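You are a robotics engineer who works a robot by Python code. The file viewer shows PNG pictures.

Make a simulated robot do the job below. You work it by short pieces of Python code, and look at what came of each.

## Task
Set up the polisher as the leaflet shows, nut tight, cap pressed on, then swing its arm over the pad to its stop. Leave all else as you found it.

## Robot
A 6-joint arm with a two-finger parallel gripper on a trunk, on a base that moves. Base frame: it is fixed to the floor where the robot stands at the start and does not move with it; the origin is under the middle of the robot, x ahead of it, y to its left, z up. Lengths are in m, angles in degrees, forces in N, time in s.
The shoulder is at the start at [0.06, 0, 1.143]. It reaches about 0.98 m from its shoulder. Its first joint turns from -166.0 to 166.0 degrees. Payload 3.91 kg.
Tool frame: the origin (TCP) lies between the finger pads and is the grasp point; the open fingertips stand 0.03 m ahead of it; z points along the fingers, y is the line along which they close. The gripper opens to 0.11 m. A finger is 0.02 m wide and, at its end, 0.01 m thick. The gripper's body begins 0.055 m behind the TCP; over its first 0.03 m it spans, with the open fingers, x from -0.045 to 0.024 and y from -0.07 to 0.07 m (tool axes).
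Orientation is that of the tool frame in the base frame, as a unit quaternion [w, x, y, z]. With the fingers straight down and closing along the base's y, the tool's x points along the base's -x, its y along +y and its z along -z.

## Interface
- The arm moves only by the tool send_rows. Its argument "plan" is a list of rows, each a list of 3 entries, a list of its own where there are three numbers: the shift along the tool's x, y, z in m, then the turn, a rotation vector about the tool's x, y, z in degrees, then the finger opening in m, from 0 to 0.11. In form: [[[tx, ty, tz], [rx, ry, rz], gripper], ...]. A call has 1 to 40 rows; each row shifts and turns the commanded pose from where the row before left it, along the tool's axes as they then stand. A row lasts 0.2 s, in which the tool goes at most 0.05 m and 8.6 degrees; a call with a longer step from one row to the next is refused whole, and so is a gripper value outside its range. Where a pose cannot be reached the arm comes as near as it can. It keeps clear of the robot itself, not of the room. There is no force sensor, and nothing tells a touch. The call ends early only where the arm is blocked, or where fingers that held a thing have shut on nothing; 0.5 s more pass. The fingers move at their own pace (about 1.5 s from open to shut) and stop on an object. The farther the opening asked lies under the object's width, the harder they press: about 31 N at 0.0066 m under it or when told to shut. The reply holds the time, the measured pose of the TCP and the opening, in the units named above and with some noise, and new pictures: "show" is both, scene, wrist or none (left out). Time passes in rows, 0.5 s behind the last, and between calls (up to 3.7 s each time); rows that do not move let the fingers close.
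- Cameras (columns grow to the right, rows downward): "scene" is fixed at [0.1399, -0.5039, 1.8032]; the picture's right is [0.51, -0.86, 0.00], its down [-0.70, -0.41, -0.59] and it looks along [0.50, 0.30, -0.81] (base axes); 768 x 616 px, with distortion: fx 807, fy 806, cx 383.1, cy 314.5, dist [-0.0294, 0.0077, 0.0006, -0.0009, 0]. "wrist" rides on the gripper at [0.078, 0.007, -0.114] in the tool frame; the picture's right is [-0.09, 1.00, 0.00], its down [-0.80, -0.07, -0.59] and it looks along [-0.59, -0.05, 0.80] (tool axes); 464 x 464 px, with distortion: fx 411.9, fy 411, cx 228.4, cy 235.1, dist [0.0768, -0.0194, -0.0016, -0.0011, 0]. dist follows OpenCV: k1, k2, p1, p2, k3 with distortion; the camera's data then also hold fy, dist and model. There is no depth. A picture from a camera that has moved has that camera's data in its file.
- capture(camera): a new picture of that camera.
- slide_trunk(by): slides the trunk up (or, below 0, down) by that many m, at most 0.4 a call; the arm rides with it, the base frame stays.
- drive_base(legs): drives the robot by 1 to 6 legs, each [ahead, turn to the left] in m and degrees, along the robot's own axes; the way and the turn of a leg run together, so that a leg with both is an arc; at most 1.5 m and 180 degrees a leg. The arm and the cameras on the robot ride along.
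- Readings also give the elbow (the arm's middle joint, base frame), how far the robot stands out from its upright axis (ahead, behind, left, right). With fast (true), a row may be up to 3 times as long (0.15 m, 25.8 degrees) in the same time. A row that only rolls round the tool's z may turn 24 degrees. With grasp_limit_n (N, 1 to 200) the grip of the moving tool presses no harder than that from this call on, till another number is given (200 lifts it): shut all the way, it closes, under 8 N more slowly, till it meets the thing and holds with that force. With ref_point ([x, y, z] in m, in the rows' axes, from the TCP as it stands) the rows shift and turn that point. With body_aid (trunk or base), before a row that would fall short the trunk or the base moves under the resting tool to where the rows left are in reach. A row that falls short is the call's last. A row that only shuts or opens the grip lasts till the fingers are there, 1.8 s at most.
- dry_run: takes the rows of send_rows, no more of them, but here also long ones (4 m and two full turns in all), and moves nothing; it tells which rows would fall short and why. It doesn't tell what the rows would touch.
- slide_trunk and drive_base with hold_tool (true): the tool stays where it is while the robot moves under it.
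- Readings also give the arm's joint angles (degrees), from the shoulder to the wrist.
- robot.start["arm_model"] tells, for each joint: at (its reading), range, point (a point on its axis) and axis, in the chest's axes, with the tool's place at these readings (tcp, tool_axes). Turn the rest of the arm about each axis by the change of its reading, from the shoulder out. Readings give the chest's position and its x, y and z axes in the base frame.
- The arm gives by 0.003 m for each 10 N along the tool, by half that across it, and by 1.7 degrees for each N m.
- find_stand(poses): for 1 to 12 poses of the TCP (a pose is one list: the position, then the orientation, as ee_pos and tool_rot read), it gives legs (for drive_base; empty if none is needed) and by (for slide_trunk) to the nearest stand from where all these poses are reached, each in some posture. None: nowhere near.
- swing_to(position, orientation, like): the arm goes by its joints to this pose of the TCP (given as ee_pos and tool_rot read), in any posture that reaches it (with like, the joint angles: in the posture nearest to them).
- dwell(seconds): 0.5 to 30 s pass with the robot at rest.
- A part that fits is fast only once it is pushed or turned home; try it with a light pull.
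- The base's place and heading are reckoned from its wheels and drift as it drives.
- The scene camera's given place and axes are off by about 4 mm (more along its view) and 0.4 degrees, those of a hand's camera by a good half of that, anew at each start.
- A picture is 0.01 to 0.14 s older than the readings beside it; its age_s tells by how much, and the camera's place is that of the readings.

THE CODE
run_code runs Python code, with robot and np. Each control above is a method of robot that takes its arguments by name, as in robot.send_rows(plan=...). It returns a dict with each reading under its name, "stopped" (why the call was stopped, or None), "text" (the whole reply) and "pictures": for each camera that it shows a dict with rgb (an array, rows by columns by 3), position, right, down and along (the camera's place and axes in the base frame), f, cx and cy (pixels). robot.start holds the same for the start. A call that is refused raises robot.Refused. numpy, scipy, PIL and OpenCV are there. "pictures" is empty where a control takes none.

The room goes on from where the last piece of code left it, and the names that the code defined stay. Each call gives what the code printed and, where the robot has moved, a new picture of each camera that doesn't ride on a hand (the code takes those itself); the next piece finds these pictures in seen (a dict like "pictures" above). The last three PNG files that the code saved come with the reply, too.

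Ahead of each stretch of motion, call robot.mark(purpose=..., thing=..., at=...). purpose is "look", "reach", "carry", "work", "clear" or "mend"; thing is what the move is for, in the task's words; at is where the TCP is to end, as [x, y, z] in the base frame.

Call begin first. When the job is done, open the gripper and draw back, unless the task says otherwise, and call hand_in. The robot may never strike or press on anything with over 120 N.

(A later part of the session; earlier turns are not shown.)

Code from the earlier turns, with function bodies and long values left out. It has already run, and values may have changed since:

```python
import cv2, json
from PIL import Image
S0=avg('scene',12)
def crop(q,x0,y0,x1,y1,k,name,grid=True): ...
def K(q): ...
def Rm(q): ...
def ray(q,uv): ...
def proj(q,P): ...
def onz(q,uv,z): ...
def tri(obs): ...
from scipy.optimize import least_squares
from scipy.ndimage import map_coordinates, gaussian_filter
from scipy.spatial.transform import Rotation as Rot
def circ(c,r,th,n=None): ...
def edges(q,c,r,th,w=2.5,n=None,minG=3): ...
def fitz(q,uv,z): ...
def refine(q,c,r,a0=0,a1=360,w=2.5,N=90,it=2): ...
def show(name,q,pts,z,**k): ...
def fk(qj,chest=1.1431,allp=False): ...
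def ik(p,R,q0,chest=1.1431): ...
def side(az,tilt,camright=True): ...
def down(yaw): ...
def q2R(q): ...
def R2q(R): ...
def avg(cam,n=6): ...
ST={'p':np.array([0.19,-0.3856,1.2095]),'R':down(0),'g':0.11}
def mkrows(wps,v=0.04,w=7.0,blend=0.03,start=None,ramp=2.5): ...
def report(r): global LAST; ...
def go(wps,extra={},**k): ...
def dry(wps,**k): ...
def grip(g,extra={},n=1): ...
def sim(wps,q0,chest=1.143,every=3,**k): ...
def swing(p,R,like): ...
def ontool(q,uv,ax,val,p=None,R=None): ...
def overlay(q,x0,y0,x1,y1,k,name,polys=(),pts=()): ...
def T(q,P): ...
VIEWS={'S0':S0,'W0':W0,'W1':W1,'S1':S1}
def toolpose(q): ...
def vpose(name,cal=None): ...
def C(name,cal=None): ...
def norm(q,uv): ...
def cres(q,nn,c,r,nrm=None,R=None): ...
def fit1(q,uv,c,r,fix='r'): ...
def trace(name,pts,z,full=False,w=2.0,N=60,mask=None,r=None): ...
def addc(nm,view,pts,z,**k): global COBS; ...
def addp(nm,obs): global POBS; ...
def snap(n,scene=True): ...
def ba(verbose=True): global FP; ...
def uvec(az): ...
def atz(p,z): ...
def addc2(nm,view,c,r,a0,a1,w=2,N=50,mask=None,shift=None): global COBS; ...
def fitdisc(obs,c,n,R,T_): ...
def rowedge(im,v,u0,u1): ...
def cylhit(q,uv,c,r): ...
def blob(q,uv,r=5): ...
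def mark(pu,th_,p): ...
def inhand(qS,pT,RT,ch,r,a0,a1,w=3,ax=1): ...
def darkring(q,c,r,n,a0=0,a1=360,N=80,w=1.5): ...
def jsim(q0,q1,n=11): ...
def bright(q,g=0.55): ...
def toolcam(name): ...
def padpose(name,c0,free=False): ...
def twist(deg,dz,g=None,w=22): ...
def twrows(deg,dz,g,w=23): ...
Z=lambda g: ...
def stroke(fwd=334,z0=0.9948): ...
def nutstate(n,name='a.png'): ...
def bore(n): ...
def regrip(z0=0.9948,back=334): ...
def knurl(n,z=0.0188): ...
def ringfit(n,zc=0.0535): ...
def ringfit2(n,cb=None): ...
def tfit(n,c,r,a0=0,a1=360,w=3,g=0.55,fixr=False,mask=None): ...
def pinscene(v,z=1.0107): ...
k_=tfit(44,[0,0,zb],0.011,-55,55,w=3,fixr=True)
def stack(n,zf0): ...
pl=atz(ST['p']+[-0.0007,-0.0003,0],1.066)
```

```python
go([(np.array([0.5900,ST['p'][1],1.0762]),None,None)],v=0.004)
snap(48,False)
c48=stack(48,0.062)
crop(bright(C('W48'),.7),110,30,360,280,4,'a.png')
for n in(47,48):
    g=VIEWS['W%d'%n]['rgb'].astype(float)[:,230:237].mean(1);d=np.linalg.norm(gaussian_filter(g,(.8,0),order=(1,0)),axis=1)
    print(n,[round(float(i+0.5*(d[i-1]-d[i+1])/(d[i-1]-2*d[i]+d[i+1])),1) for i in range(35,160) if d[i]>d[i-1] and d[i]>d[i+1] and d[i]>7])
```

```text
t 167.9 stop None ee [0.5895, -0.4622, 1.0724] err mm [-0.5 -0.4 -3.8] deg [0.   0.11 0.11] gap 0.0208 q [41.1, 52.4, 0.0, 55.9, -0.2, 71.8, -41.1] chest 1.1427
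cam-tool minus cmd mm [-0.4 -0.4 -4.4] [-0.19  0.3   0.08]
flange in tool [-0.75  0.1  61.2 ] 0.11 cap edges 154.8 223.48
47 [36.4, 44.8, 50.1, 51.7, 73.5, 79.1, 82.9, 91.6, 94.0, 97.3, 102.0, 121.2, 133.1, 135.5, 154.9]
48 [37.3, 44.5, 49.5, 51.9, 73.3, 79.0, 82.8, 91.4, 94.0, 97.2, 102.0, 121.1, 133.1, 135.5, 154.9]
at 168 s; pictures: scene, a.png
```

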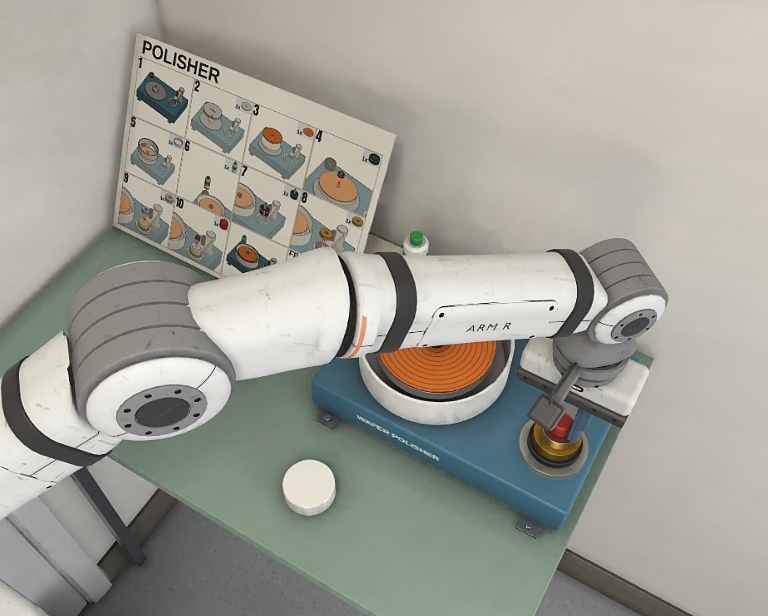

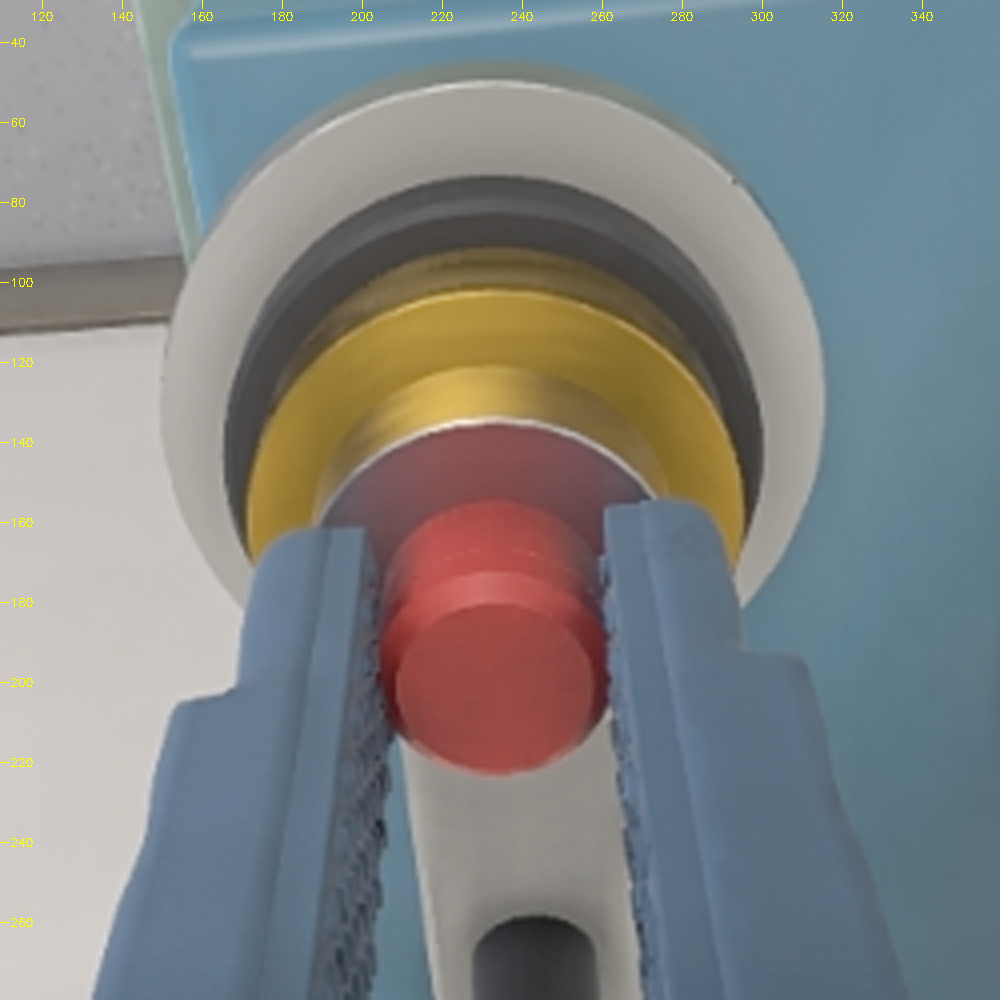

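```python
Sc=C('S42')
hf=onz(Sc,(581.2,390.0),1.004);print(hf,[(z,onz(Sc,(588.2,371.8),z)) for z in(1.04,1.045,1.05)])
hd=np.array([0.670,-0.4622,1.047])
mark('clear','cap',atz(ST['p'],1.11))
go([(atz(ST['p'],1.0725),None,None)],v=0.004)
grip(0.038)
mark('reach','arm handle',hd)
go([(atz(ST['p'],1.113),None,None),(atz(hd,1.113),None,None),(atz(hd,1.10),None,None)],v=0.025,blend=0.015)
snap(49)
crop(bright(C('W49'),.7),60,0,410,320,3.3,'a.png');crop(C('S49'),500,350,640,490,7,'b.png')
```

```text
[ 0.6701 -0.4618  1.004 ] [(1.04, array([ 0.6724, -0.4614,  1.04  ])), (1.045, array([ 0.6689, -0.4617,  1.045 ])), (1.05, array([ 0.6654, -0.4619,  1.05  ]))]
t 168.6 stop None ee [0.589, -0.4627, 1.0719] err mm [-1.  -0.9 -0.6] deg [-0.11  0.11  0.  ] gap 0.0208 q [41.1, 52.2, 0.0, 56.3, -0.2, 71.4, -41.1] chest 1.143
t 169.4 stop None ee [0.5894, -0.4629, 1.0705] err mm [-0.6 -1.1 -2. ] deg [0. 0. 0.] gap 0.0377 q [41.1, 52.3, 0.0, 56.3, 0.0, 71.3, -41.2] chest 1.1429
t 171.1 stop None ee [0.6567, -0.4622, 1.1109] err mm [-13.3   0.   10.9] deg [0. 0. 0.] gap 0.0377 q [37.8, 71.0, 0.0, 12.7, -0.1, 96.3, -37.9] chest 1.1423
cam-tool minus cmd mm [-13.5   1.7  10.1] [-0.25  0.07 -0.  ]
at 171 s; pictures: scene, a.png, b.png
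```

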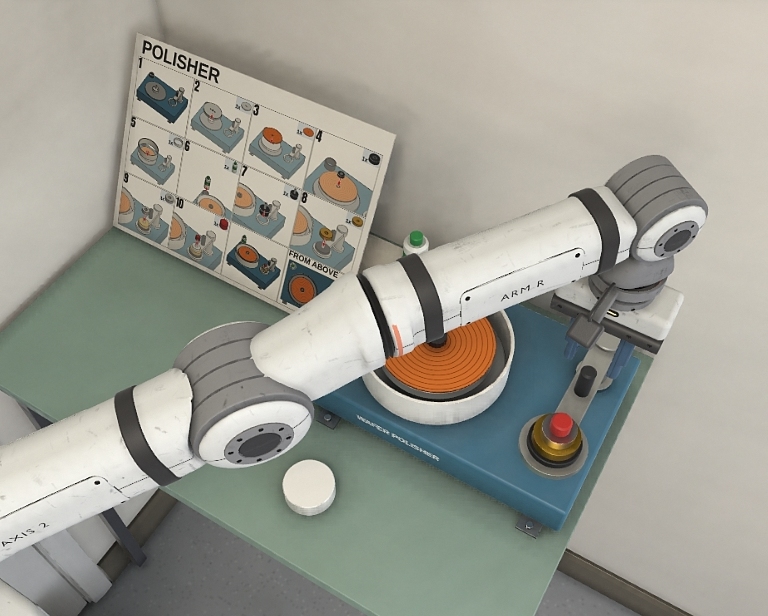

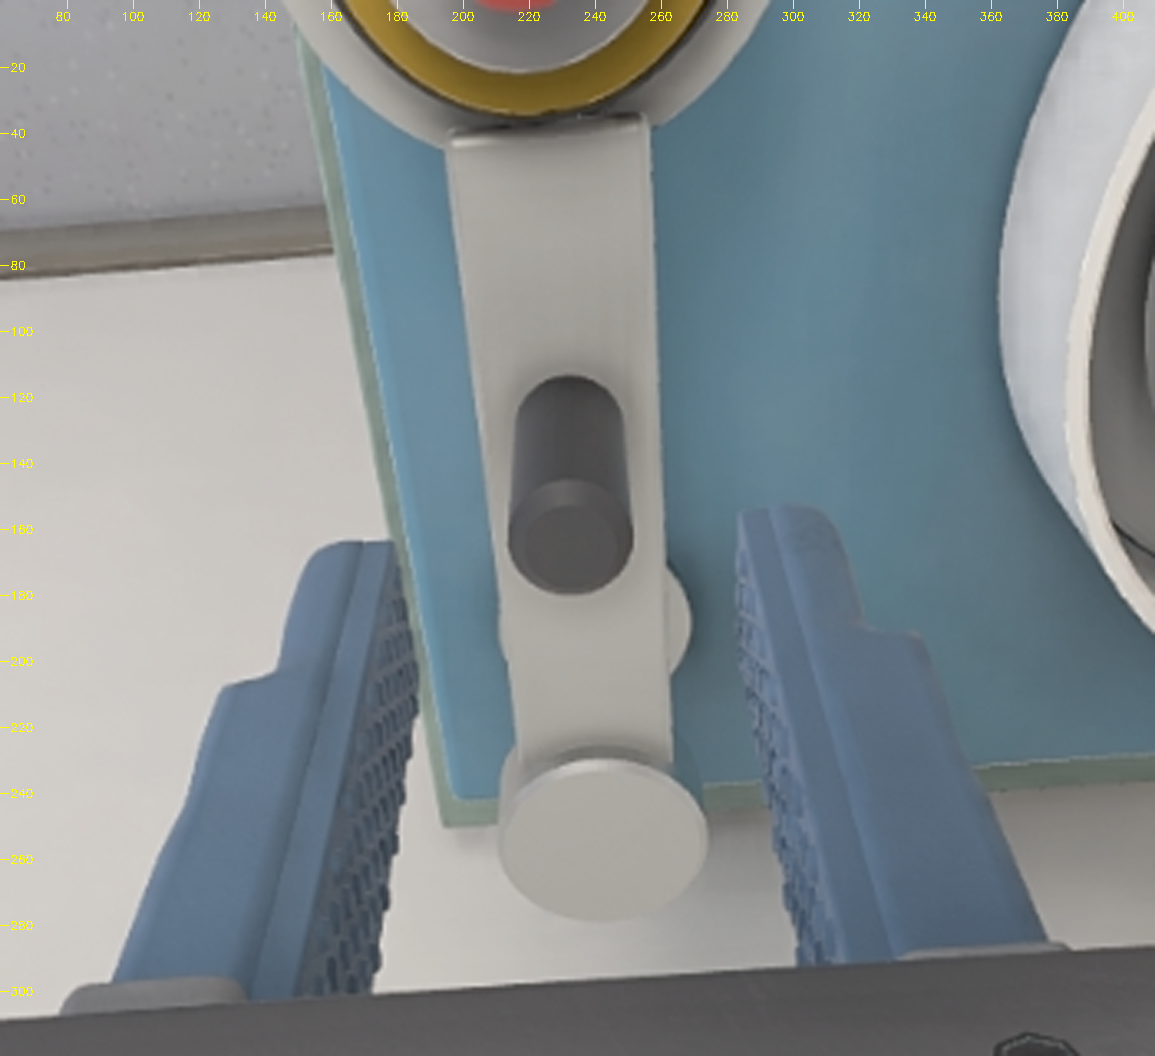

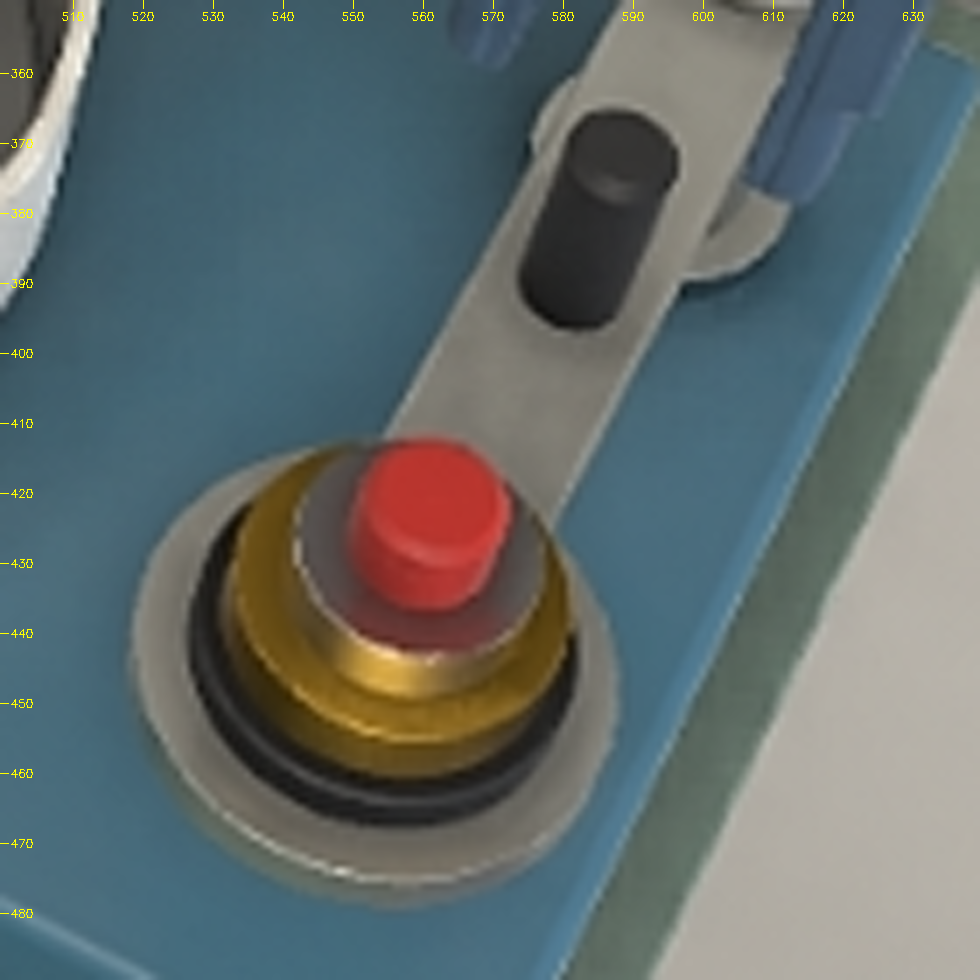

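```python
print(LAST['text'])
qW=C('W49');qS=C('S49')
print('handle top',tri([(qS,(588.2,371.3)),(qW,(232.8,165.8))]),'post',tri([(C('S42'),(609.4,335.2)),(qW,(242.5,254.5))]))
print(onz(qW,(232.8,165.8),1.044),refine(qW,np.array([0.754,-0.463,1.0095]),0.0205,-100,100,w=4)[:2],refine(qW,np.array([0.669,-0.462,1.004]),0.009,110,250,w=4)[:2])
```

```text
time_s: 171.1
ee_pos: [0.6567, -0.4622, 1.1109]
tool_rot: [0.0, 0.0, 1.0, 0.0]
finger_gap: 0.0377
joint angles: [37.8, 71.0, 0.0, 12.7, -0.1, 96.3, -37.9]
elbow: [0.365, -0.2372, 1.2354]
out of reach, approached as far as the arm can: row 6 (row 6: the arm is stretched; short by 0.005 m and 0.0 degrees)
joints allow a turn about the tool's z of: [210.0, -130.0]
trunk travel left (down, up): [-0.568, 0.042]
robot x, y, heading: [-0.0006, -0.0017, -0.0]
stands out: [0.711, 0.26, 0.263, 0.518]
chest position: [0.0001, -0.0002, 1.1423]
chest axes: [[1.0, 0.0001, 0.0], [-0.0001, 1.0, 0.0], [0.0, 0.0, 1.0]]
handle top (array([ 0.6637, -0.4615,  1.053 ]), [array([-0.3,  0. ]), array([-0.7,  0.5])]) post (array([ 0.7648, -0.4618,  0.9955]), [array([-0.1,  1.2]), array([0.9, 1.9])])
[ 0.6681 -0.4616  1.044 ] (array([ 0.7522, -0.4623,  1.0095]), np.float64(0.02121111559211002)) (array([ 0.6665, -0.4616,  1.004 ]), np.float64(0.009046995138311073))
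at 171 s; pictures: none, as the robot has not moved
```

```python
ST['p']=np.array([0.6575,-0.4622,1.112]);ST['R']=down(0)
Rh=Rot.from_euler('y',-15,degrees=True).as_matrix()@down(0);print(Rh[:,2])
pgh=np.array([0.6645,-0.4622,1.046]);piv=np.array([0.7535,-0.4630,0])
def arc(a):
    Rz=Rot.from_euler('z',-a,degrees=True).as_matrix();return piv+Rz@(pgh-piv),Rz@Rh
wp=[(pgh+[-0.006,0,0.035],Rh,None),(pgh,None,None)]
full=wp+[(*arc(a),None) for a in range(10,81,10)]
sim(full,LAST['joint angles'],v=0.015,w=5,blend=0.005)
rows,_,_=mkrows(full,v=0.015,w=5,blend=0.005);t=robot.dry_run(plan=rows)['text'];print(t)
if t.startswith('every'):
    mark('reach','arm handle',pgh)
    go(wp,v=0.015,w=5);snap(50)
    crop(bright(C('W50'),.7),60,0,410,320,3.3,'a.png')
```

```text
[ 0.2588  0.     -0.9659]
0 [ 0.658 -0.462  1.11 ] [ 38.  68.   0.  19.   1.  92. -38.] 0.0
3 [ 0.658 -0.462  1.083] [ 40.  55.   0.  49.  10.  65. -43.] 0.0
6 [ 0.665 -0.458  1.046] [ 39.  56.   0.  53.  10.  59. -41.] 0.0
9 [ 0.669 -0.435  1.046] [ 37.  53.   0.  60.   6.  53. -22.] 0.0
12 [ 0.679 -0.415  1.046] [34. 52.  0. 62.  1. 51. -2.] 0.0
15 [ 0.693 -0.398  1.046] [31. 53.  0. 60. -5. 53. 18.] 0.0
18 [ 0.712 -0.385  1.046] [ 28.  56.   0.  55. -10.  57.  37.] 0.0
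21 [ 0.733 -0.377  1.046] [ 26.  61.   0.  44. -13.  66.  54.] 0.0
23 [ 0.739 -0.375  1.046] [ 26.  63.   0.  39. -13.  69.  58.] 0.0
every row is in reach
t 173.0 stop None ee [0.664, -0.4629, 1.045] err mm [-0.5 -0.7 -1. ] deg [ 0.08 -0.17  0.24] gap 0.0377 q [40.1, 57.3, 0.0, 51.9, 11.4, 59.7, -45.1] chest 1.1432
cam-tool minus cmd mm [ 0.3  0.6 -2.4] [ 0.01 -0.07  0.05]
at 173 s; pictures: scene, a.png
```

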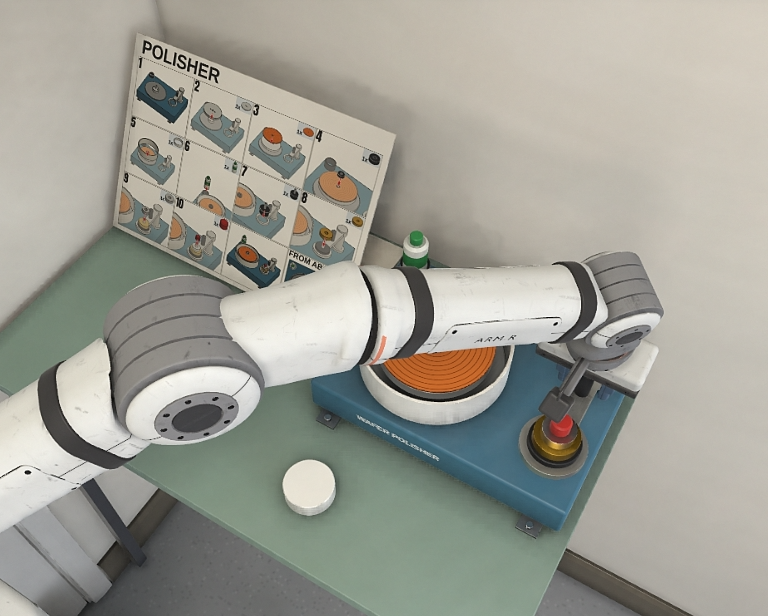

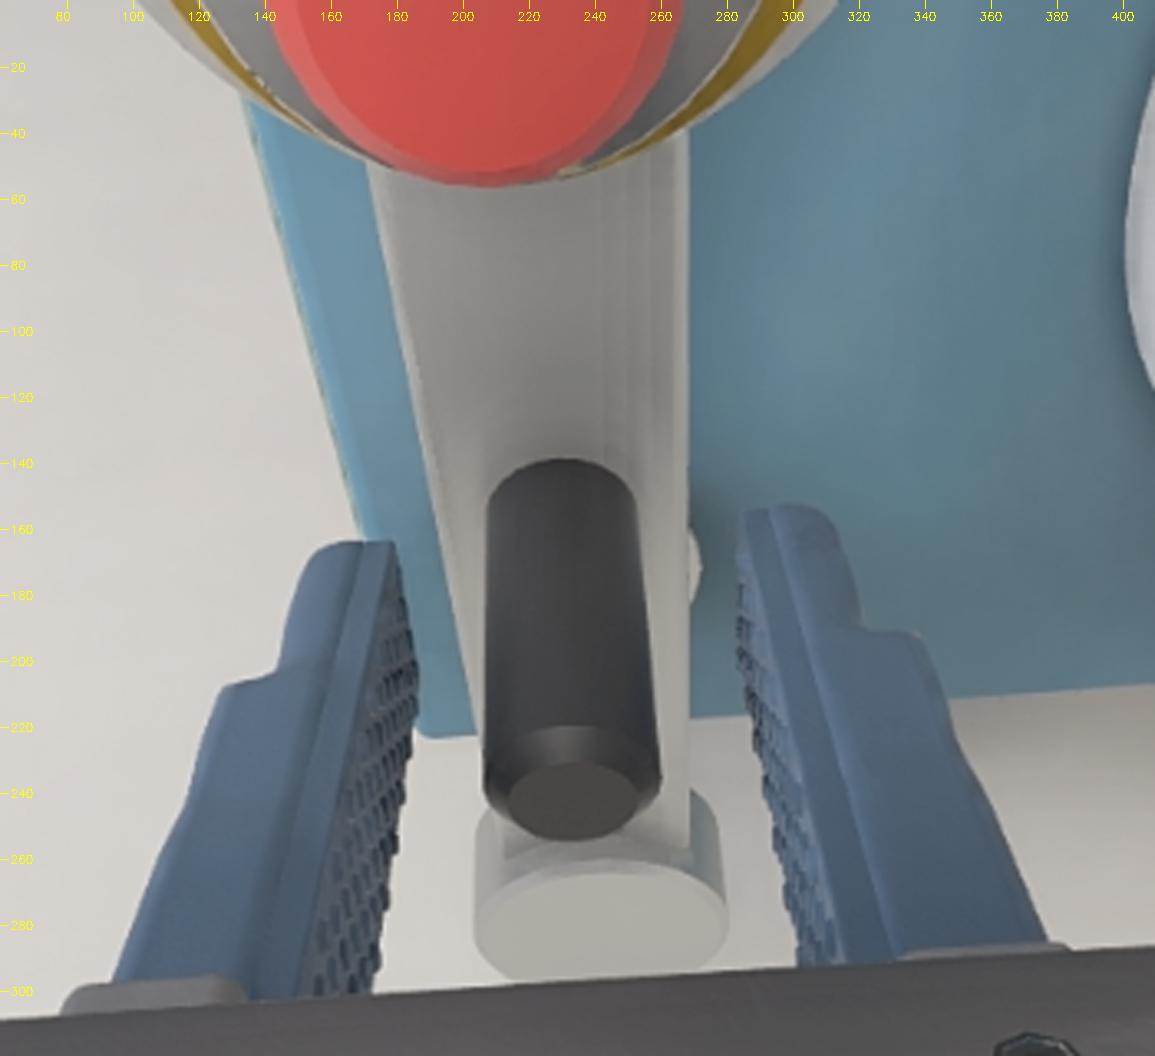

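```python
mark('work','polisher arm',arc(66)[0])
grip(0.0,extra={'grasp_limit_n':15})
ANG=0
def swingto(a,w=4):
    global ANG
    go([(*arc(x),None) for x in np.linspace(ANG,a,max(2,int(abs(a-ANG)/3)+1))[1:]],w=w,blend=0.002);ANG=a
swingto(48)
snap(51)
crop(bright(C('W51'),.7),0,0,464,320,2.5,'a.png');crop(C('S51'),380,250,650,450,4,'b.png')
```

```text
t 174.4 stop None ee [0.6638, -0.4639, 1.0456] err mm [-0.7 -1.7 -0.4] deg [-0.01 -0.17  0.11] gap 0.0178 q [40.1, 57.2, 0.0, 51.9, 11.3, 59.7, -44.9] chest 1.1432
t 177.7 stop None ee [0.6946, -0.397, 1.0454] err mm [ 0.1 -0.7 -0.6] deg [-0.09  0.07  0.03] gap 0.0178 q [30.9, 52.8, 0.0, 60.7, -5.6, 52.1, 20.1] chest 1.1432
cam-tool minus cmd mm [-0.1  0.4 -1. ] [-0.21 -0.05 -0.12]
at 178 s; pictures: scene, a.png, b.png
```

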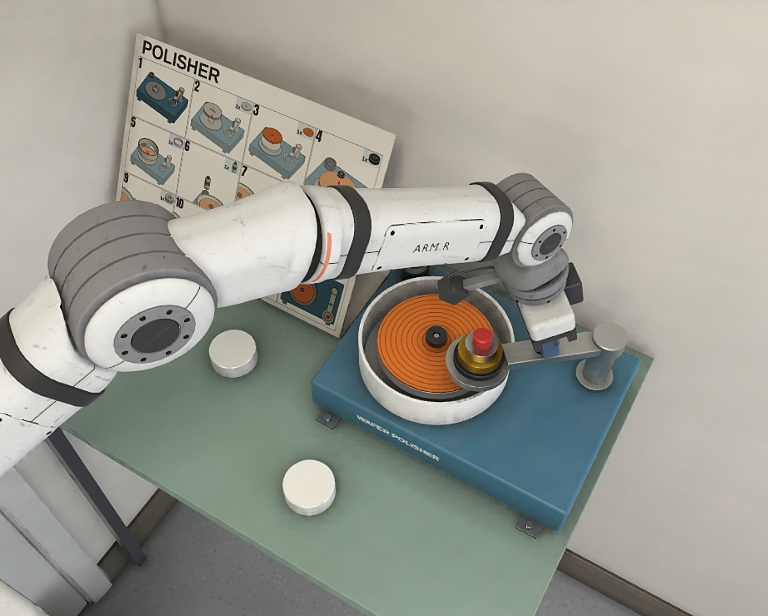

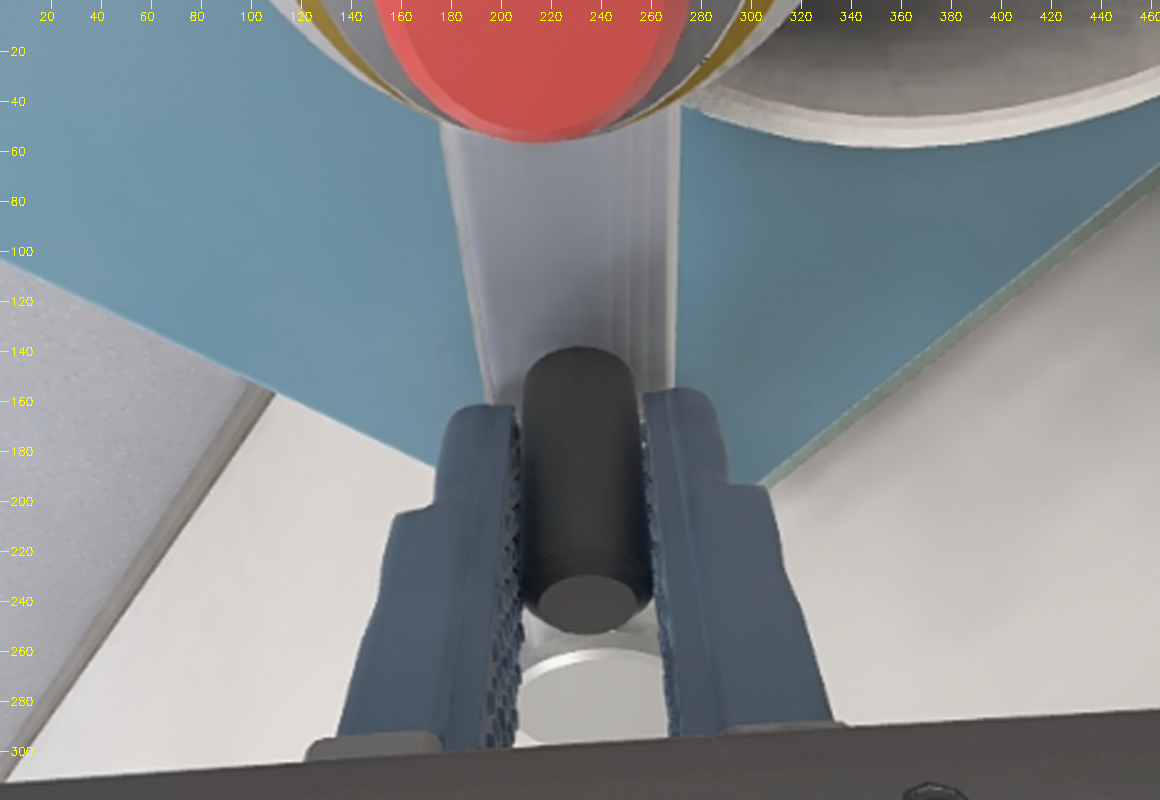

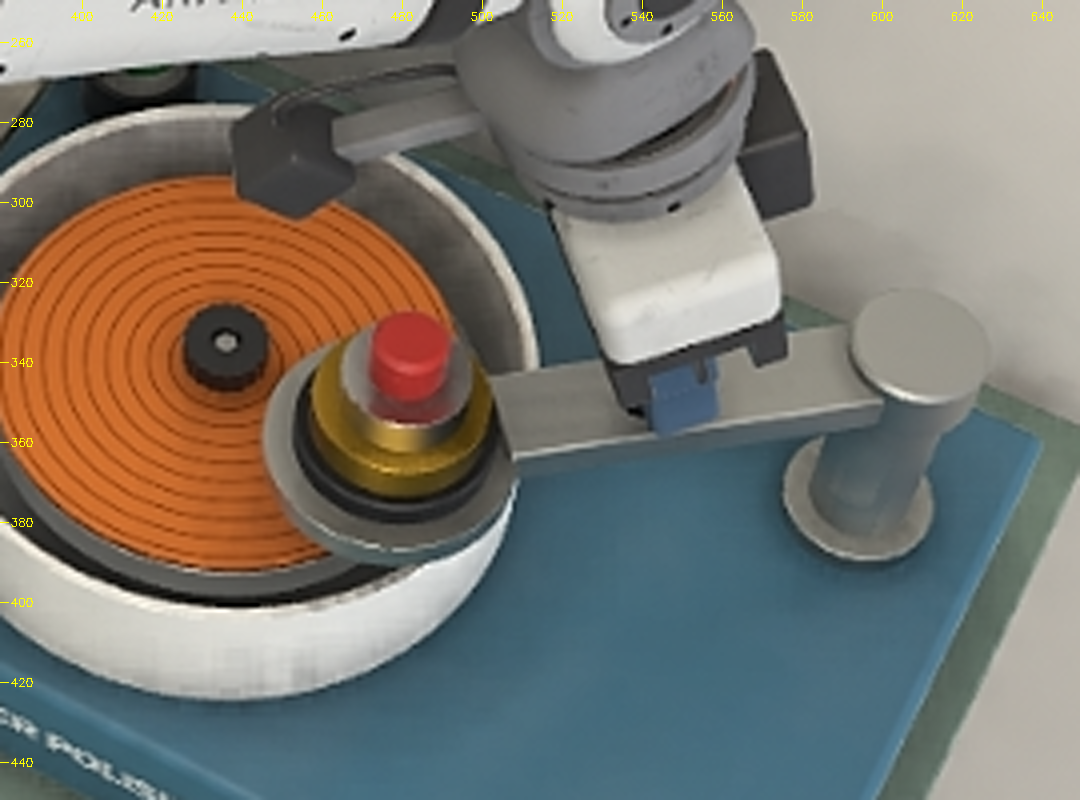

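```python
def armangle():
    VIEWS['Sx']=avg('scene',3);q=C('Sx');im=q['rgb'].astype(float)
    m=(im[...,0]>1.9*im[...,1])&(im[...,1]<1.3*im[...,2]+5)&(im[...,0]>80);m[:240]=0;m[:,:400]=0
    n,lab,st,ce=cv2.connectedComponentsWithStats(cv2.morphologyEx(m.astype(np.uint8),cv2.MORPH_OPEN,np.ones((3,3))));i=1+np.argmax(st[1:,4])
    P=onz(q,ce[i],1.047);d=P[:2]-[0.755,-0.462];e=np.array(LAST['ee_pos'])-piv
    a=180-np.degrees(np.arctan2(d[1],d[0]));b=180-np.degrees(np.arctan2(e[1],e[0]))
    print('cmd',ANG,'scene',round(a,2),'area',st[i,4],'R',np.linalg.norm(d).round(4),'hand',round(b,2));return a,b
a0,b0=armangle()
for a in(55,58.5,62,65,68,71,74):
    swingto(a,w=2.5);s_,h_=armangle()
    if (a-48)-(s_-a0)>1.2 or (a-48)-(h_-b0)>1.8 or LAST['stopped']: break
snap(52);crop(C('S52'),380,230,650,430,4,'b.png');crop(bright(C('W52'),.7),0,0,464,320,2.5,'a.png')
```

```text
cmd 48 scene 47.59 area 392 R 0.1635 hand 48.25
t 179.1 stop None ee [0.7031, -0.3898, 1.0443] err mm [-0.  -0.2 -1.7] deg [-0.31 -0.11  0.2 ] gap 0.0178 q [29.5, 53.9, 0.0, 58.5, -8.0, 53.9, 29.3] chest 1.1432
cmd 55 scene 55.29 area 359 R 0.1625 hand 55.45
t 180.2 stop None ee [0.7058, -0.388, 1.0445] err mm [-1.9 -1.3 -1.5] deg [-0.23 -0.17 -0.21] gap 0.0178 q [28.9, 54.7, 0.0, 56.9, -9.2, 55.4, 34.1] chest 1.1432
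cmd 58.5 scene 58.76 area 353 R 0.1625 hand 57.54
t 181.3 stop None ee [0.7107, -0.3856, 1.045] err mm [-1.7 -1.6 -1. ] deg [-0.18 -0.2  -0.33] gap 0.0178 q [28.3, 55.7, 0.0, 55.0, -10.1, 57.0, 38.5] chest 1.1432
cmd 62 scene 62.23 area 341 R 0.1625 hand 61.06
t 182.5 stop None ee [0.715, -0.3841, 1.0446] err mm [-1.6 -2.1 -1.4] deg [-0.04 -0.1  -0.03] gap 0.0178 q [27.9, 56.4, 0.0, 53.4, -10.7, 58.4, 41.9] chest 1.1432
cmd 65 scene 65.27 area 346 R 0.1623 hand 63.99
t 183.5 stop None ee [0.719, -0.3809, 1.045] err mm [-1.9 -0.7 -1. ] deg [-0.15  0.01  0.19] gap 0.0178 q [27.4, 57.3, 0.0, 51.7, -11.3, 59.8, 45.1] chest 1.1432
cmd 68 scene 68.3 area 337 R 0.1621 hand 67.21
t 184.5 stop None ee [0.7207, -0.3815, 1.0462] err mm [-4.6 -2.9  0.2] deg [0.15 0.1  0.28] gap 0.0178 q [27.2, 58.3, 0.0, 49.8, -11.7, 61.5, 48.3] chest 1.1425
cmd 71 scene 68.86 area 337 R 0.1621 hand 68.08
cam-tool minus cmd mm [-5.9 -1.  -1.9] [0.04 0.21 0.14]
at 185 s; pictures: scene, b.png, a.png
```

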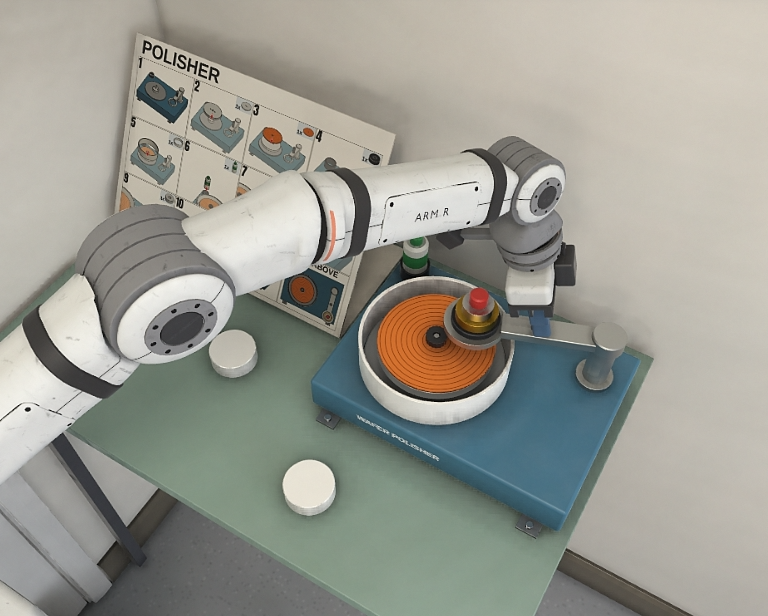

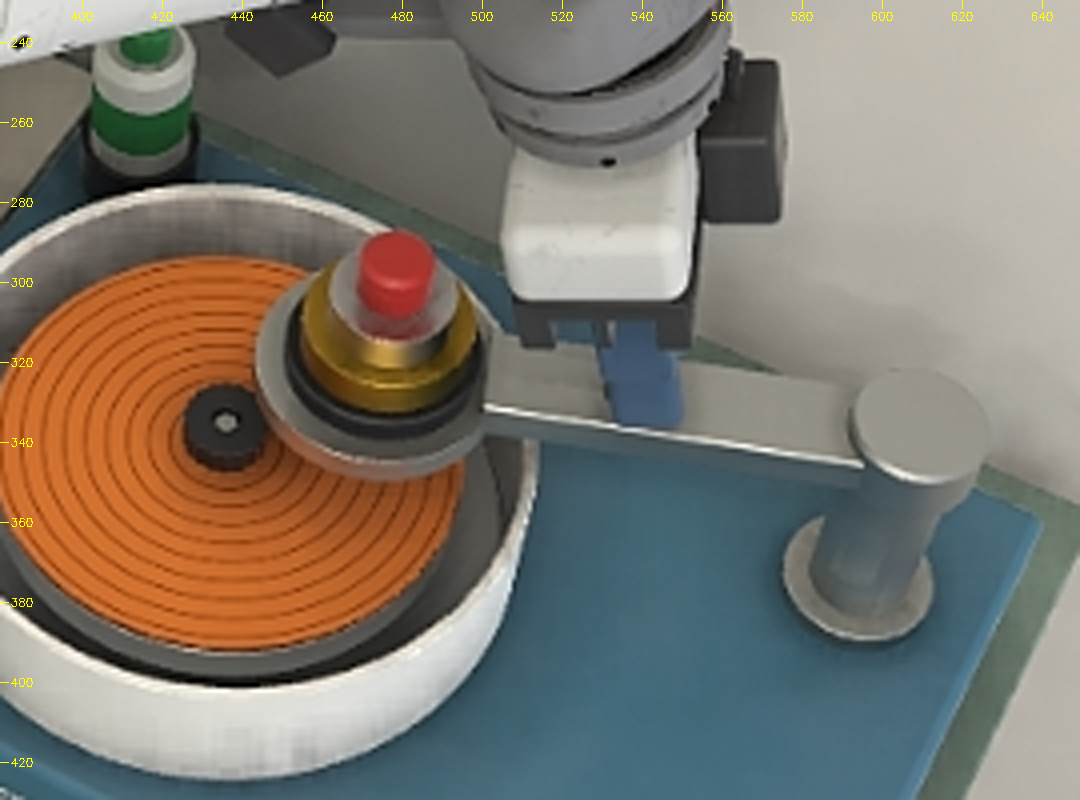

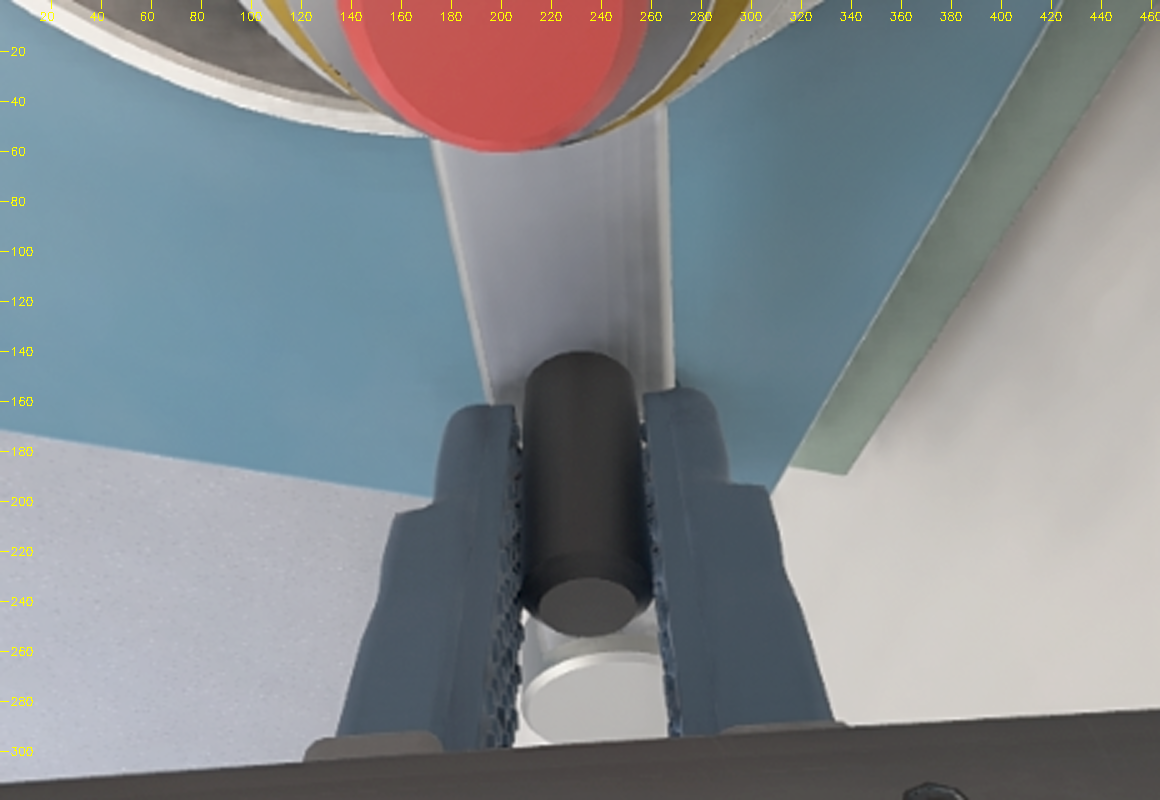

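```python
pe=np.array([0.42,-0.40,1.18])
mark('clear','polisher arm',pe)
wp=[(ST['p']-0.075*ST['R'][:,2],None,None),(ST['p']-0.075*ST['R'][:,2]+[-0.04,0,0.025],None,None),(pe,down(-45),None)]
rows,_,_=mkrows(wp,blend=0.015,start=dict(ST,g=0.044));t=robot.dry_run(plan=rows)['text'];print(t)
if t.startswith('every'):
    grip(0.044,extra={'grasp_limit_n':200})
    go(wp,blend=0.015)
    snap(53);armangle();ringfit2(53)
    crop(C('S53'),330,210,660,470,4,'a.png')
    d=np.abs(VIEWS['S53']['rgb'].astype(int)-S0['rgb'].astype(int)).max(2);Image.fromarray(np.clip(d*4,0,255).astype(np.uint8)).save('b.png')
```

```text
every row is in reach
t 185.4 stop None ee [0.7235, -0.379, 1.0433] err mm [-1.8 -0.4 -2.7] deg [ 0.09 -0.03 -0.03] gap 0.0437 q [27.0, 58.6, 0.0, 49.2, -11.7, 61.9, 48.5] chest 1.1443
t 188.4 stop None ee [0.4193, -0.3992, 1.1785] err mm [-0.7  0.8 -1.5] deg [ 0.    0.   -0.03] gap 0.0437 q [48.1, 21.9, 0.0, 92.4, 0.0, 65.8, -3.0] chest 1.1443
cam-tool minus cmd mm [-0.3  1.  -2.6] [-0.03  0.08 -0.11]
Traceback (most recent call last):
  File "code80", line 9, in <module>
    snap(53);armangle();ringfit2(53)
             ~~~~~~~~^^
  File "code79", line 5, in armangle
    n,lab,st,ce=cv2.connectedComponentsWithStats(cv2.morphologyEx(m.astype(np.uint8),cv2.MORPH_OPEN,np.ones((3,3))));i=1+np.argmax(st[1:,4])
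                                                                                                                         ~~~~~~~~~^^^^^^^^^^
ValueError: attempt to get argmax of an empty sequence
at 188 s; pictures: scene
```

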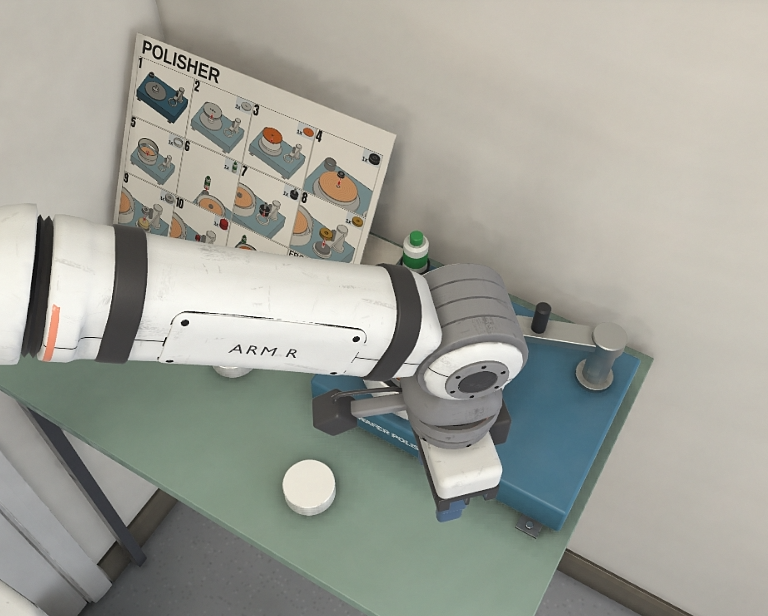

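```python
pe=np.array([0.21,-0.39,1.205])
mark('clear','polisher',pe)
go([(pe,down(-45),0.11)])
snap(54);armangle();ringfit2(54)
crop(C('S54'),330,210,660,470,4,'a.png')
d=np.abs(VIEWS['S54']['rgb'].astype(int)-S0['rgb'].astype(int)).max(2);Image.fromarray(np.clip(d*4,0,255).astype(np.uint8)).save('b.png')
```

```text
t 190.4 stop None ee [0.2073, -0.39, 1.205] err mm [-2.7  0.   0. ] deg [ 0.06 -0.15 -0.03] gap 0.1096 q [69.3, 4.5, 0.0, 111.9, 0.1, 63.6, -24.3] chest 1.1443
cam-tool minus cmd mm [-2.   1.1 -0.7] [-0.12  0.04 -0.07]
cmd 71 scene 68.94 area 330 R 0.1622 hand 7.61
off mm [0.1319 0.2191] 0.30086124743665643 [np.float64(0.38), np.float64(-0.06), np.float64(0.04), np.float64(-0.08), np.float64(-0.04), np.float64(0.04)]
at 190 s; pictures: scene, a.png, b.png
```

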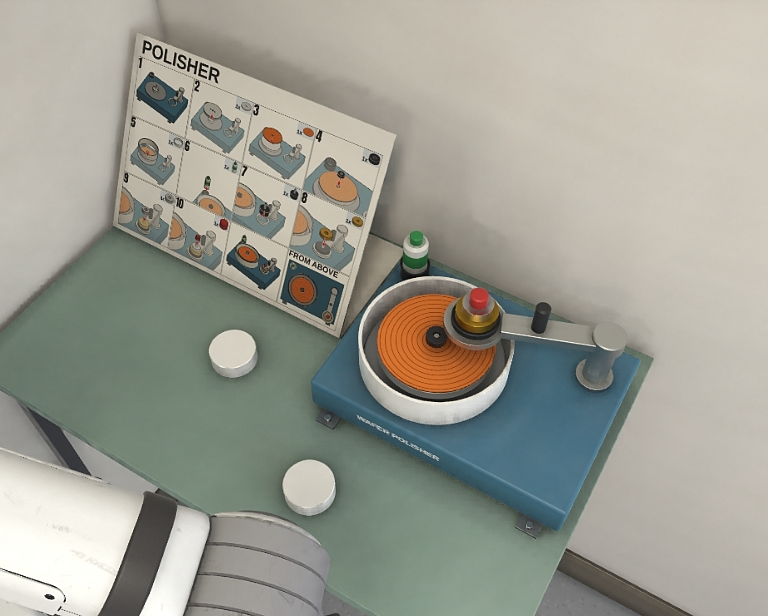

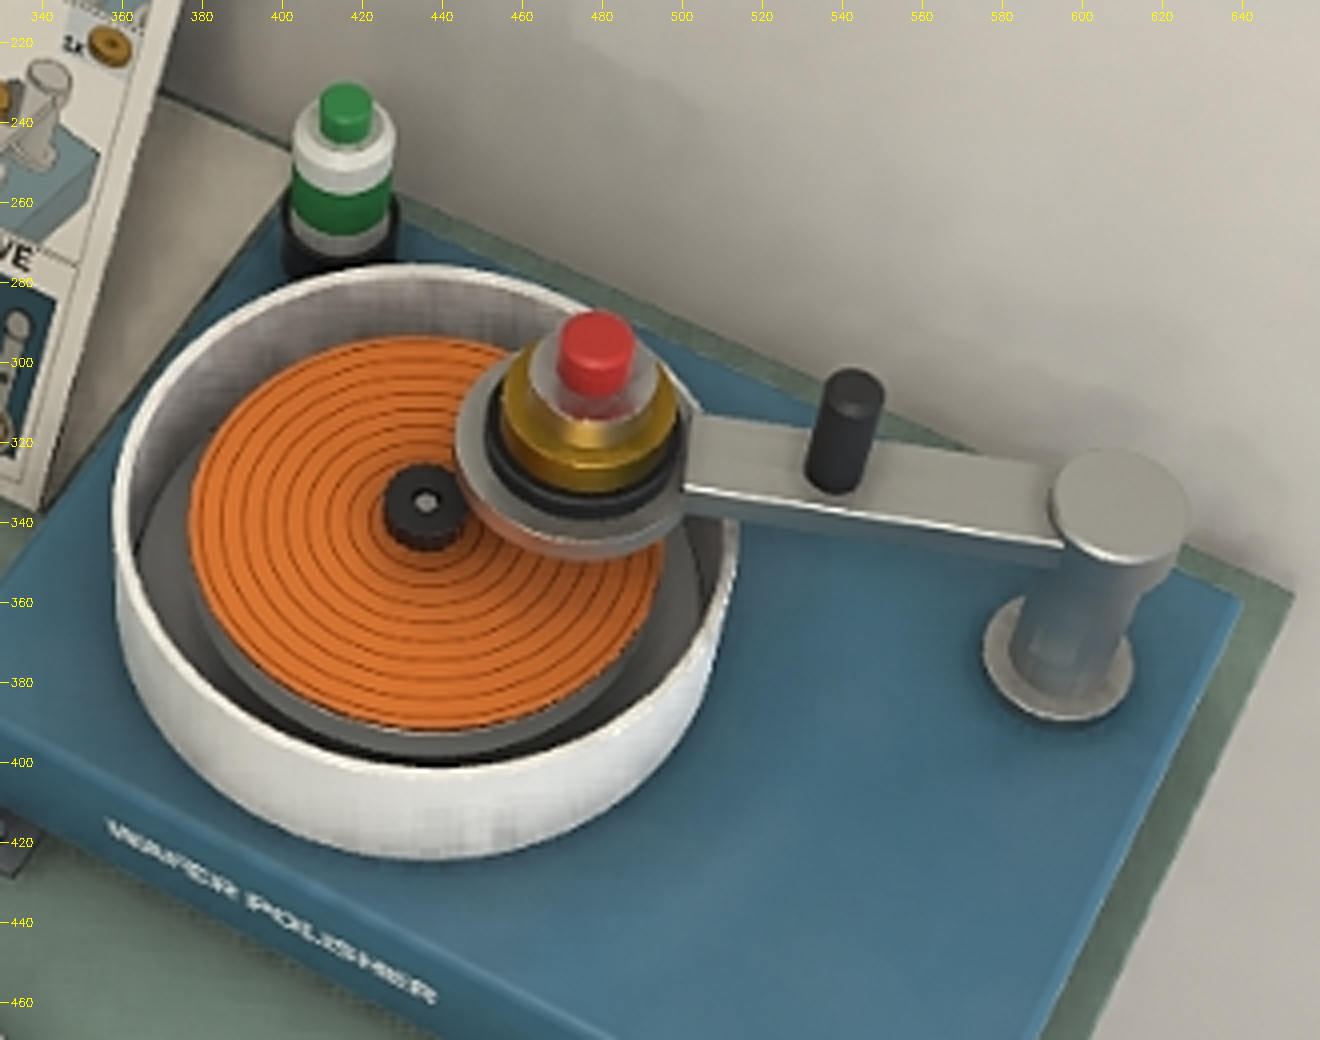

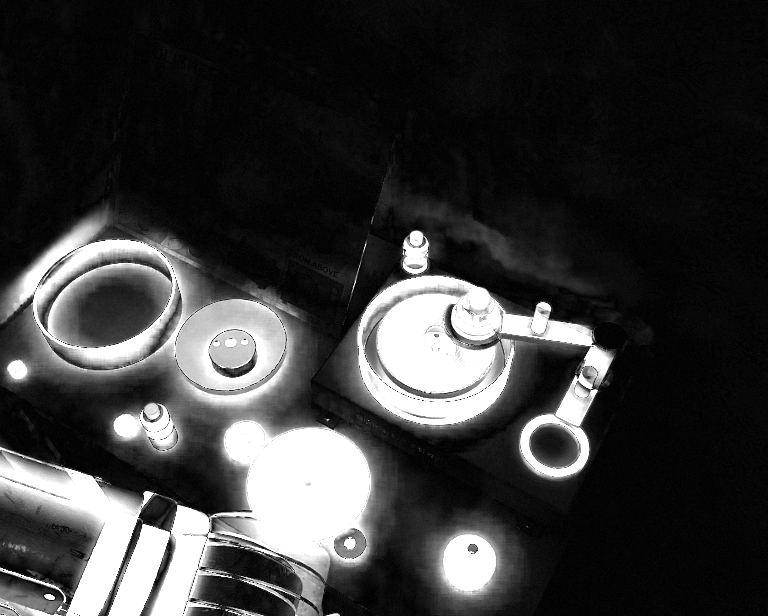

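Request:
hand_in()

```text
Handed in.
```

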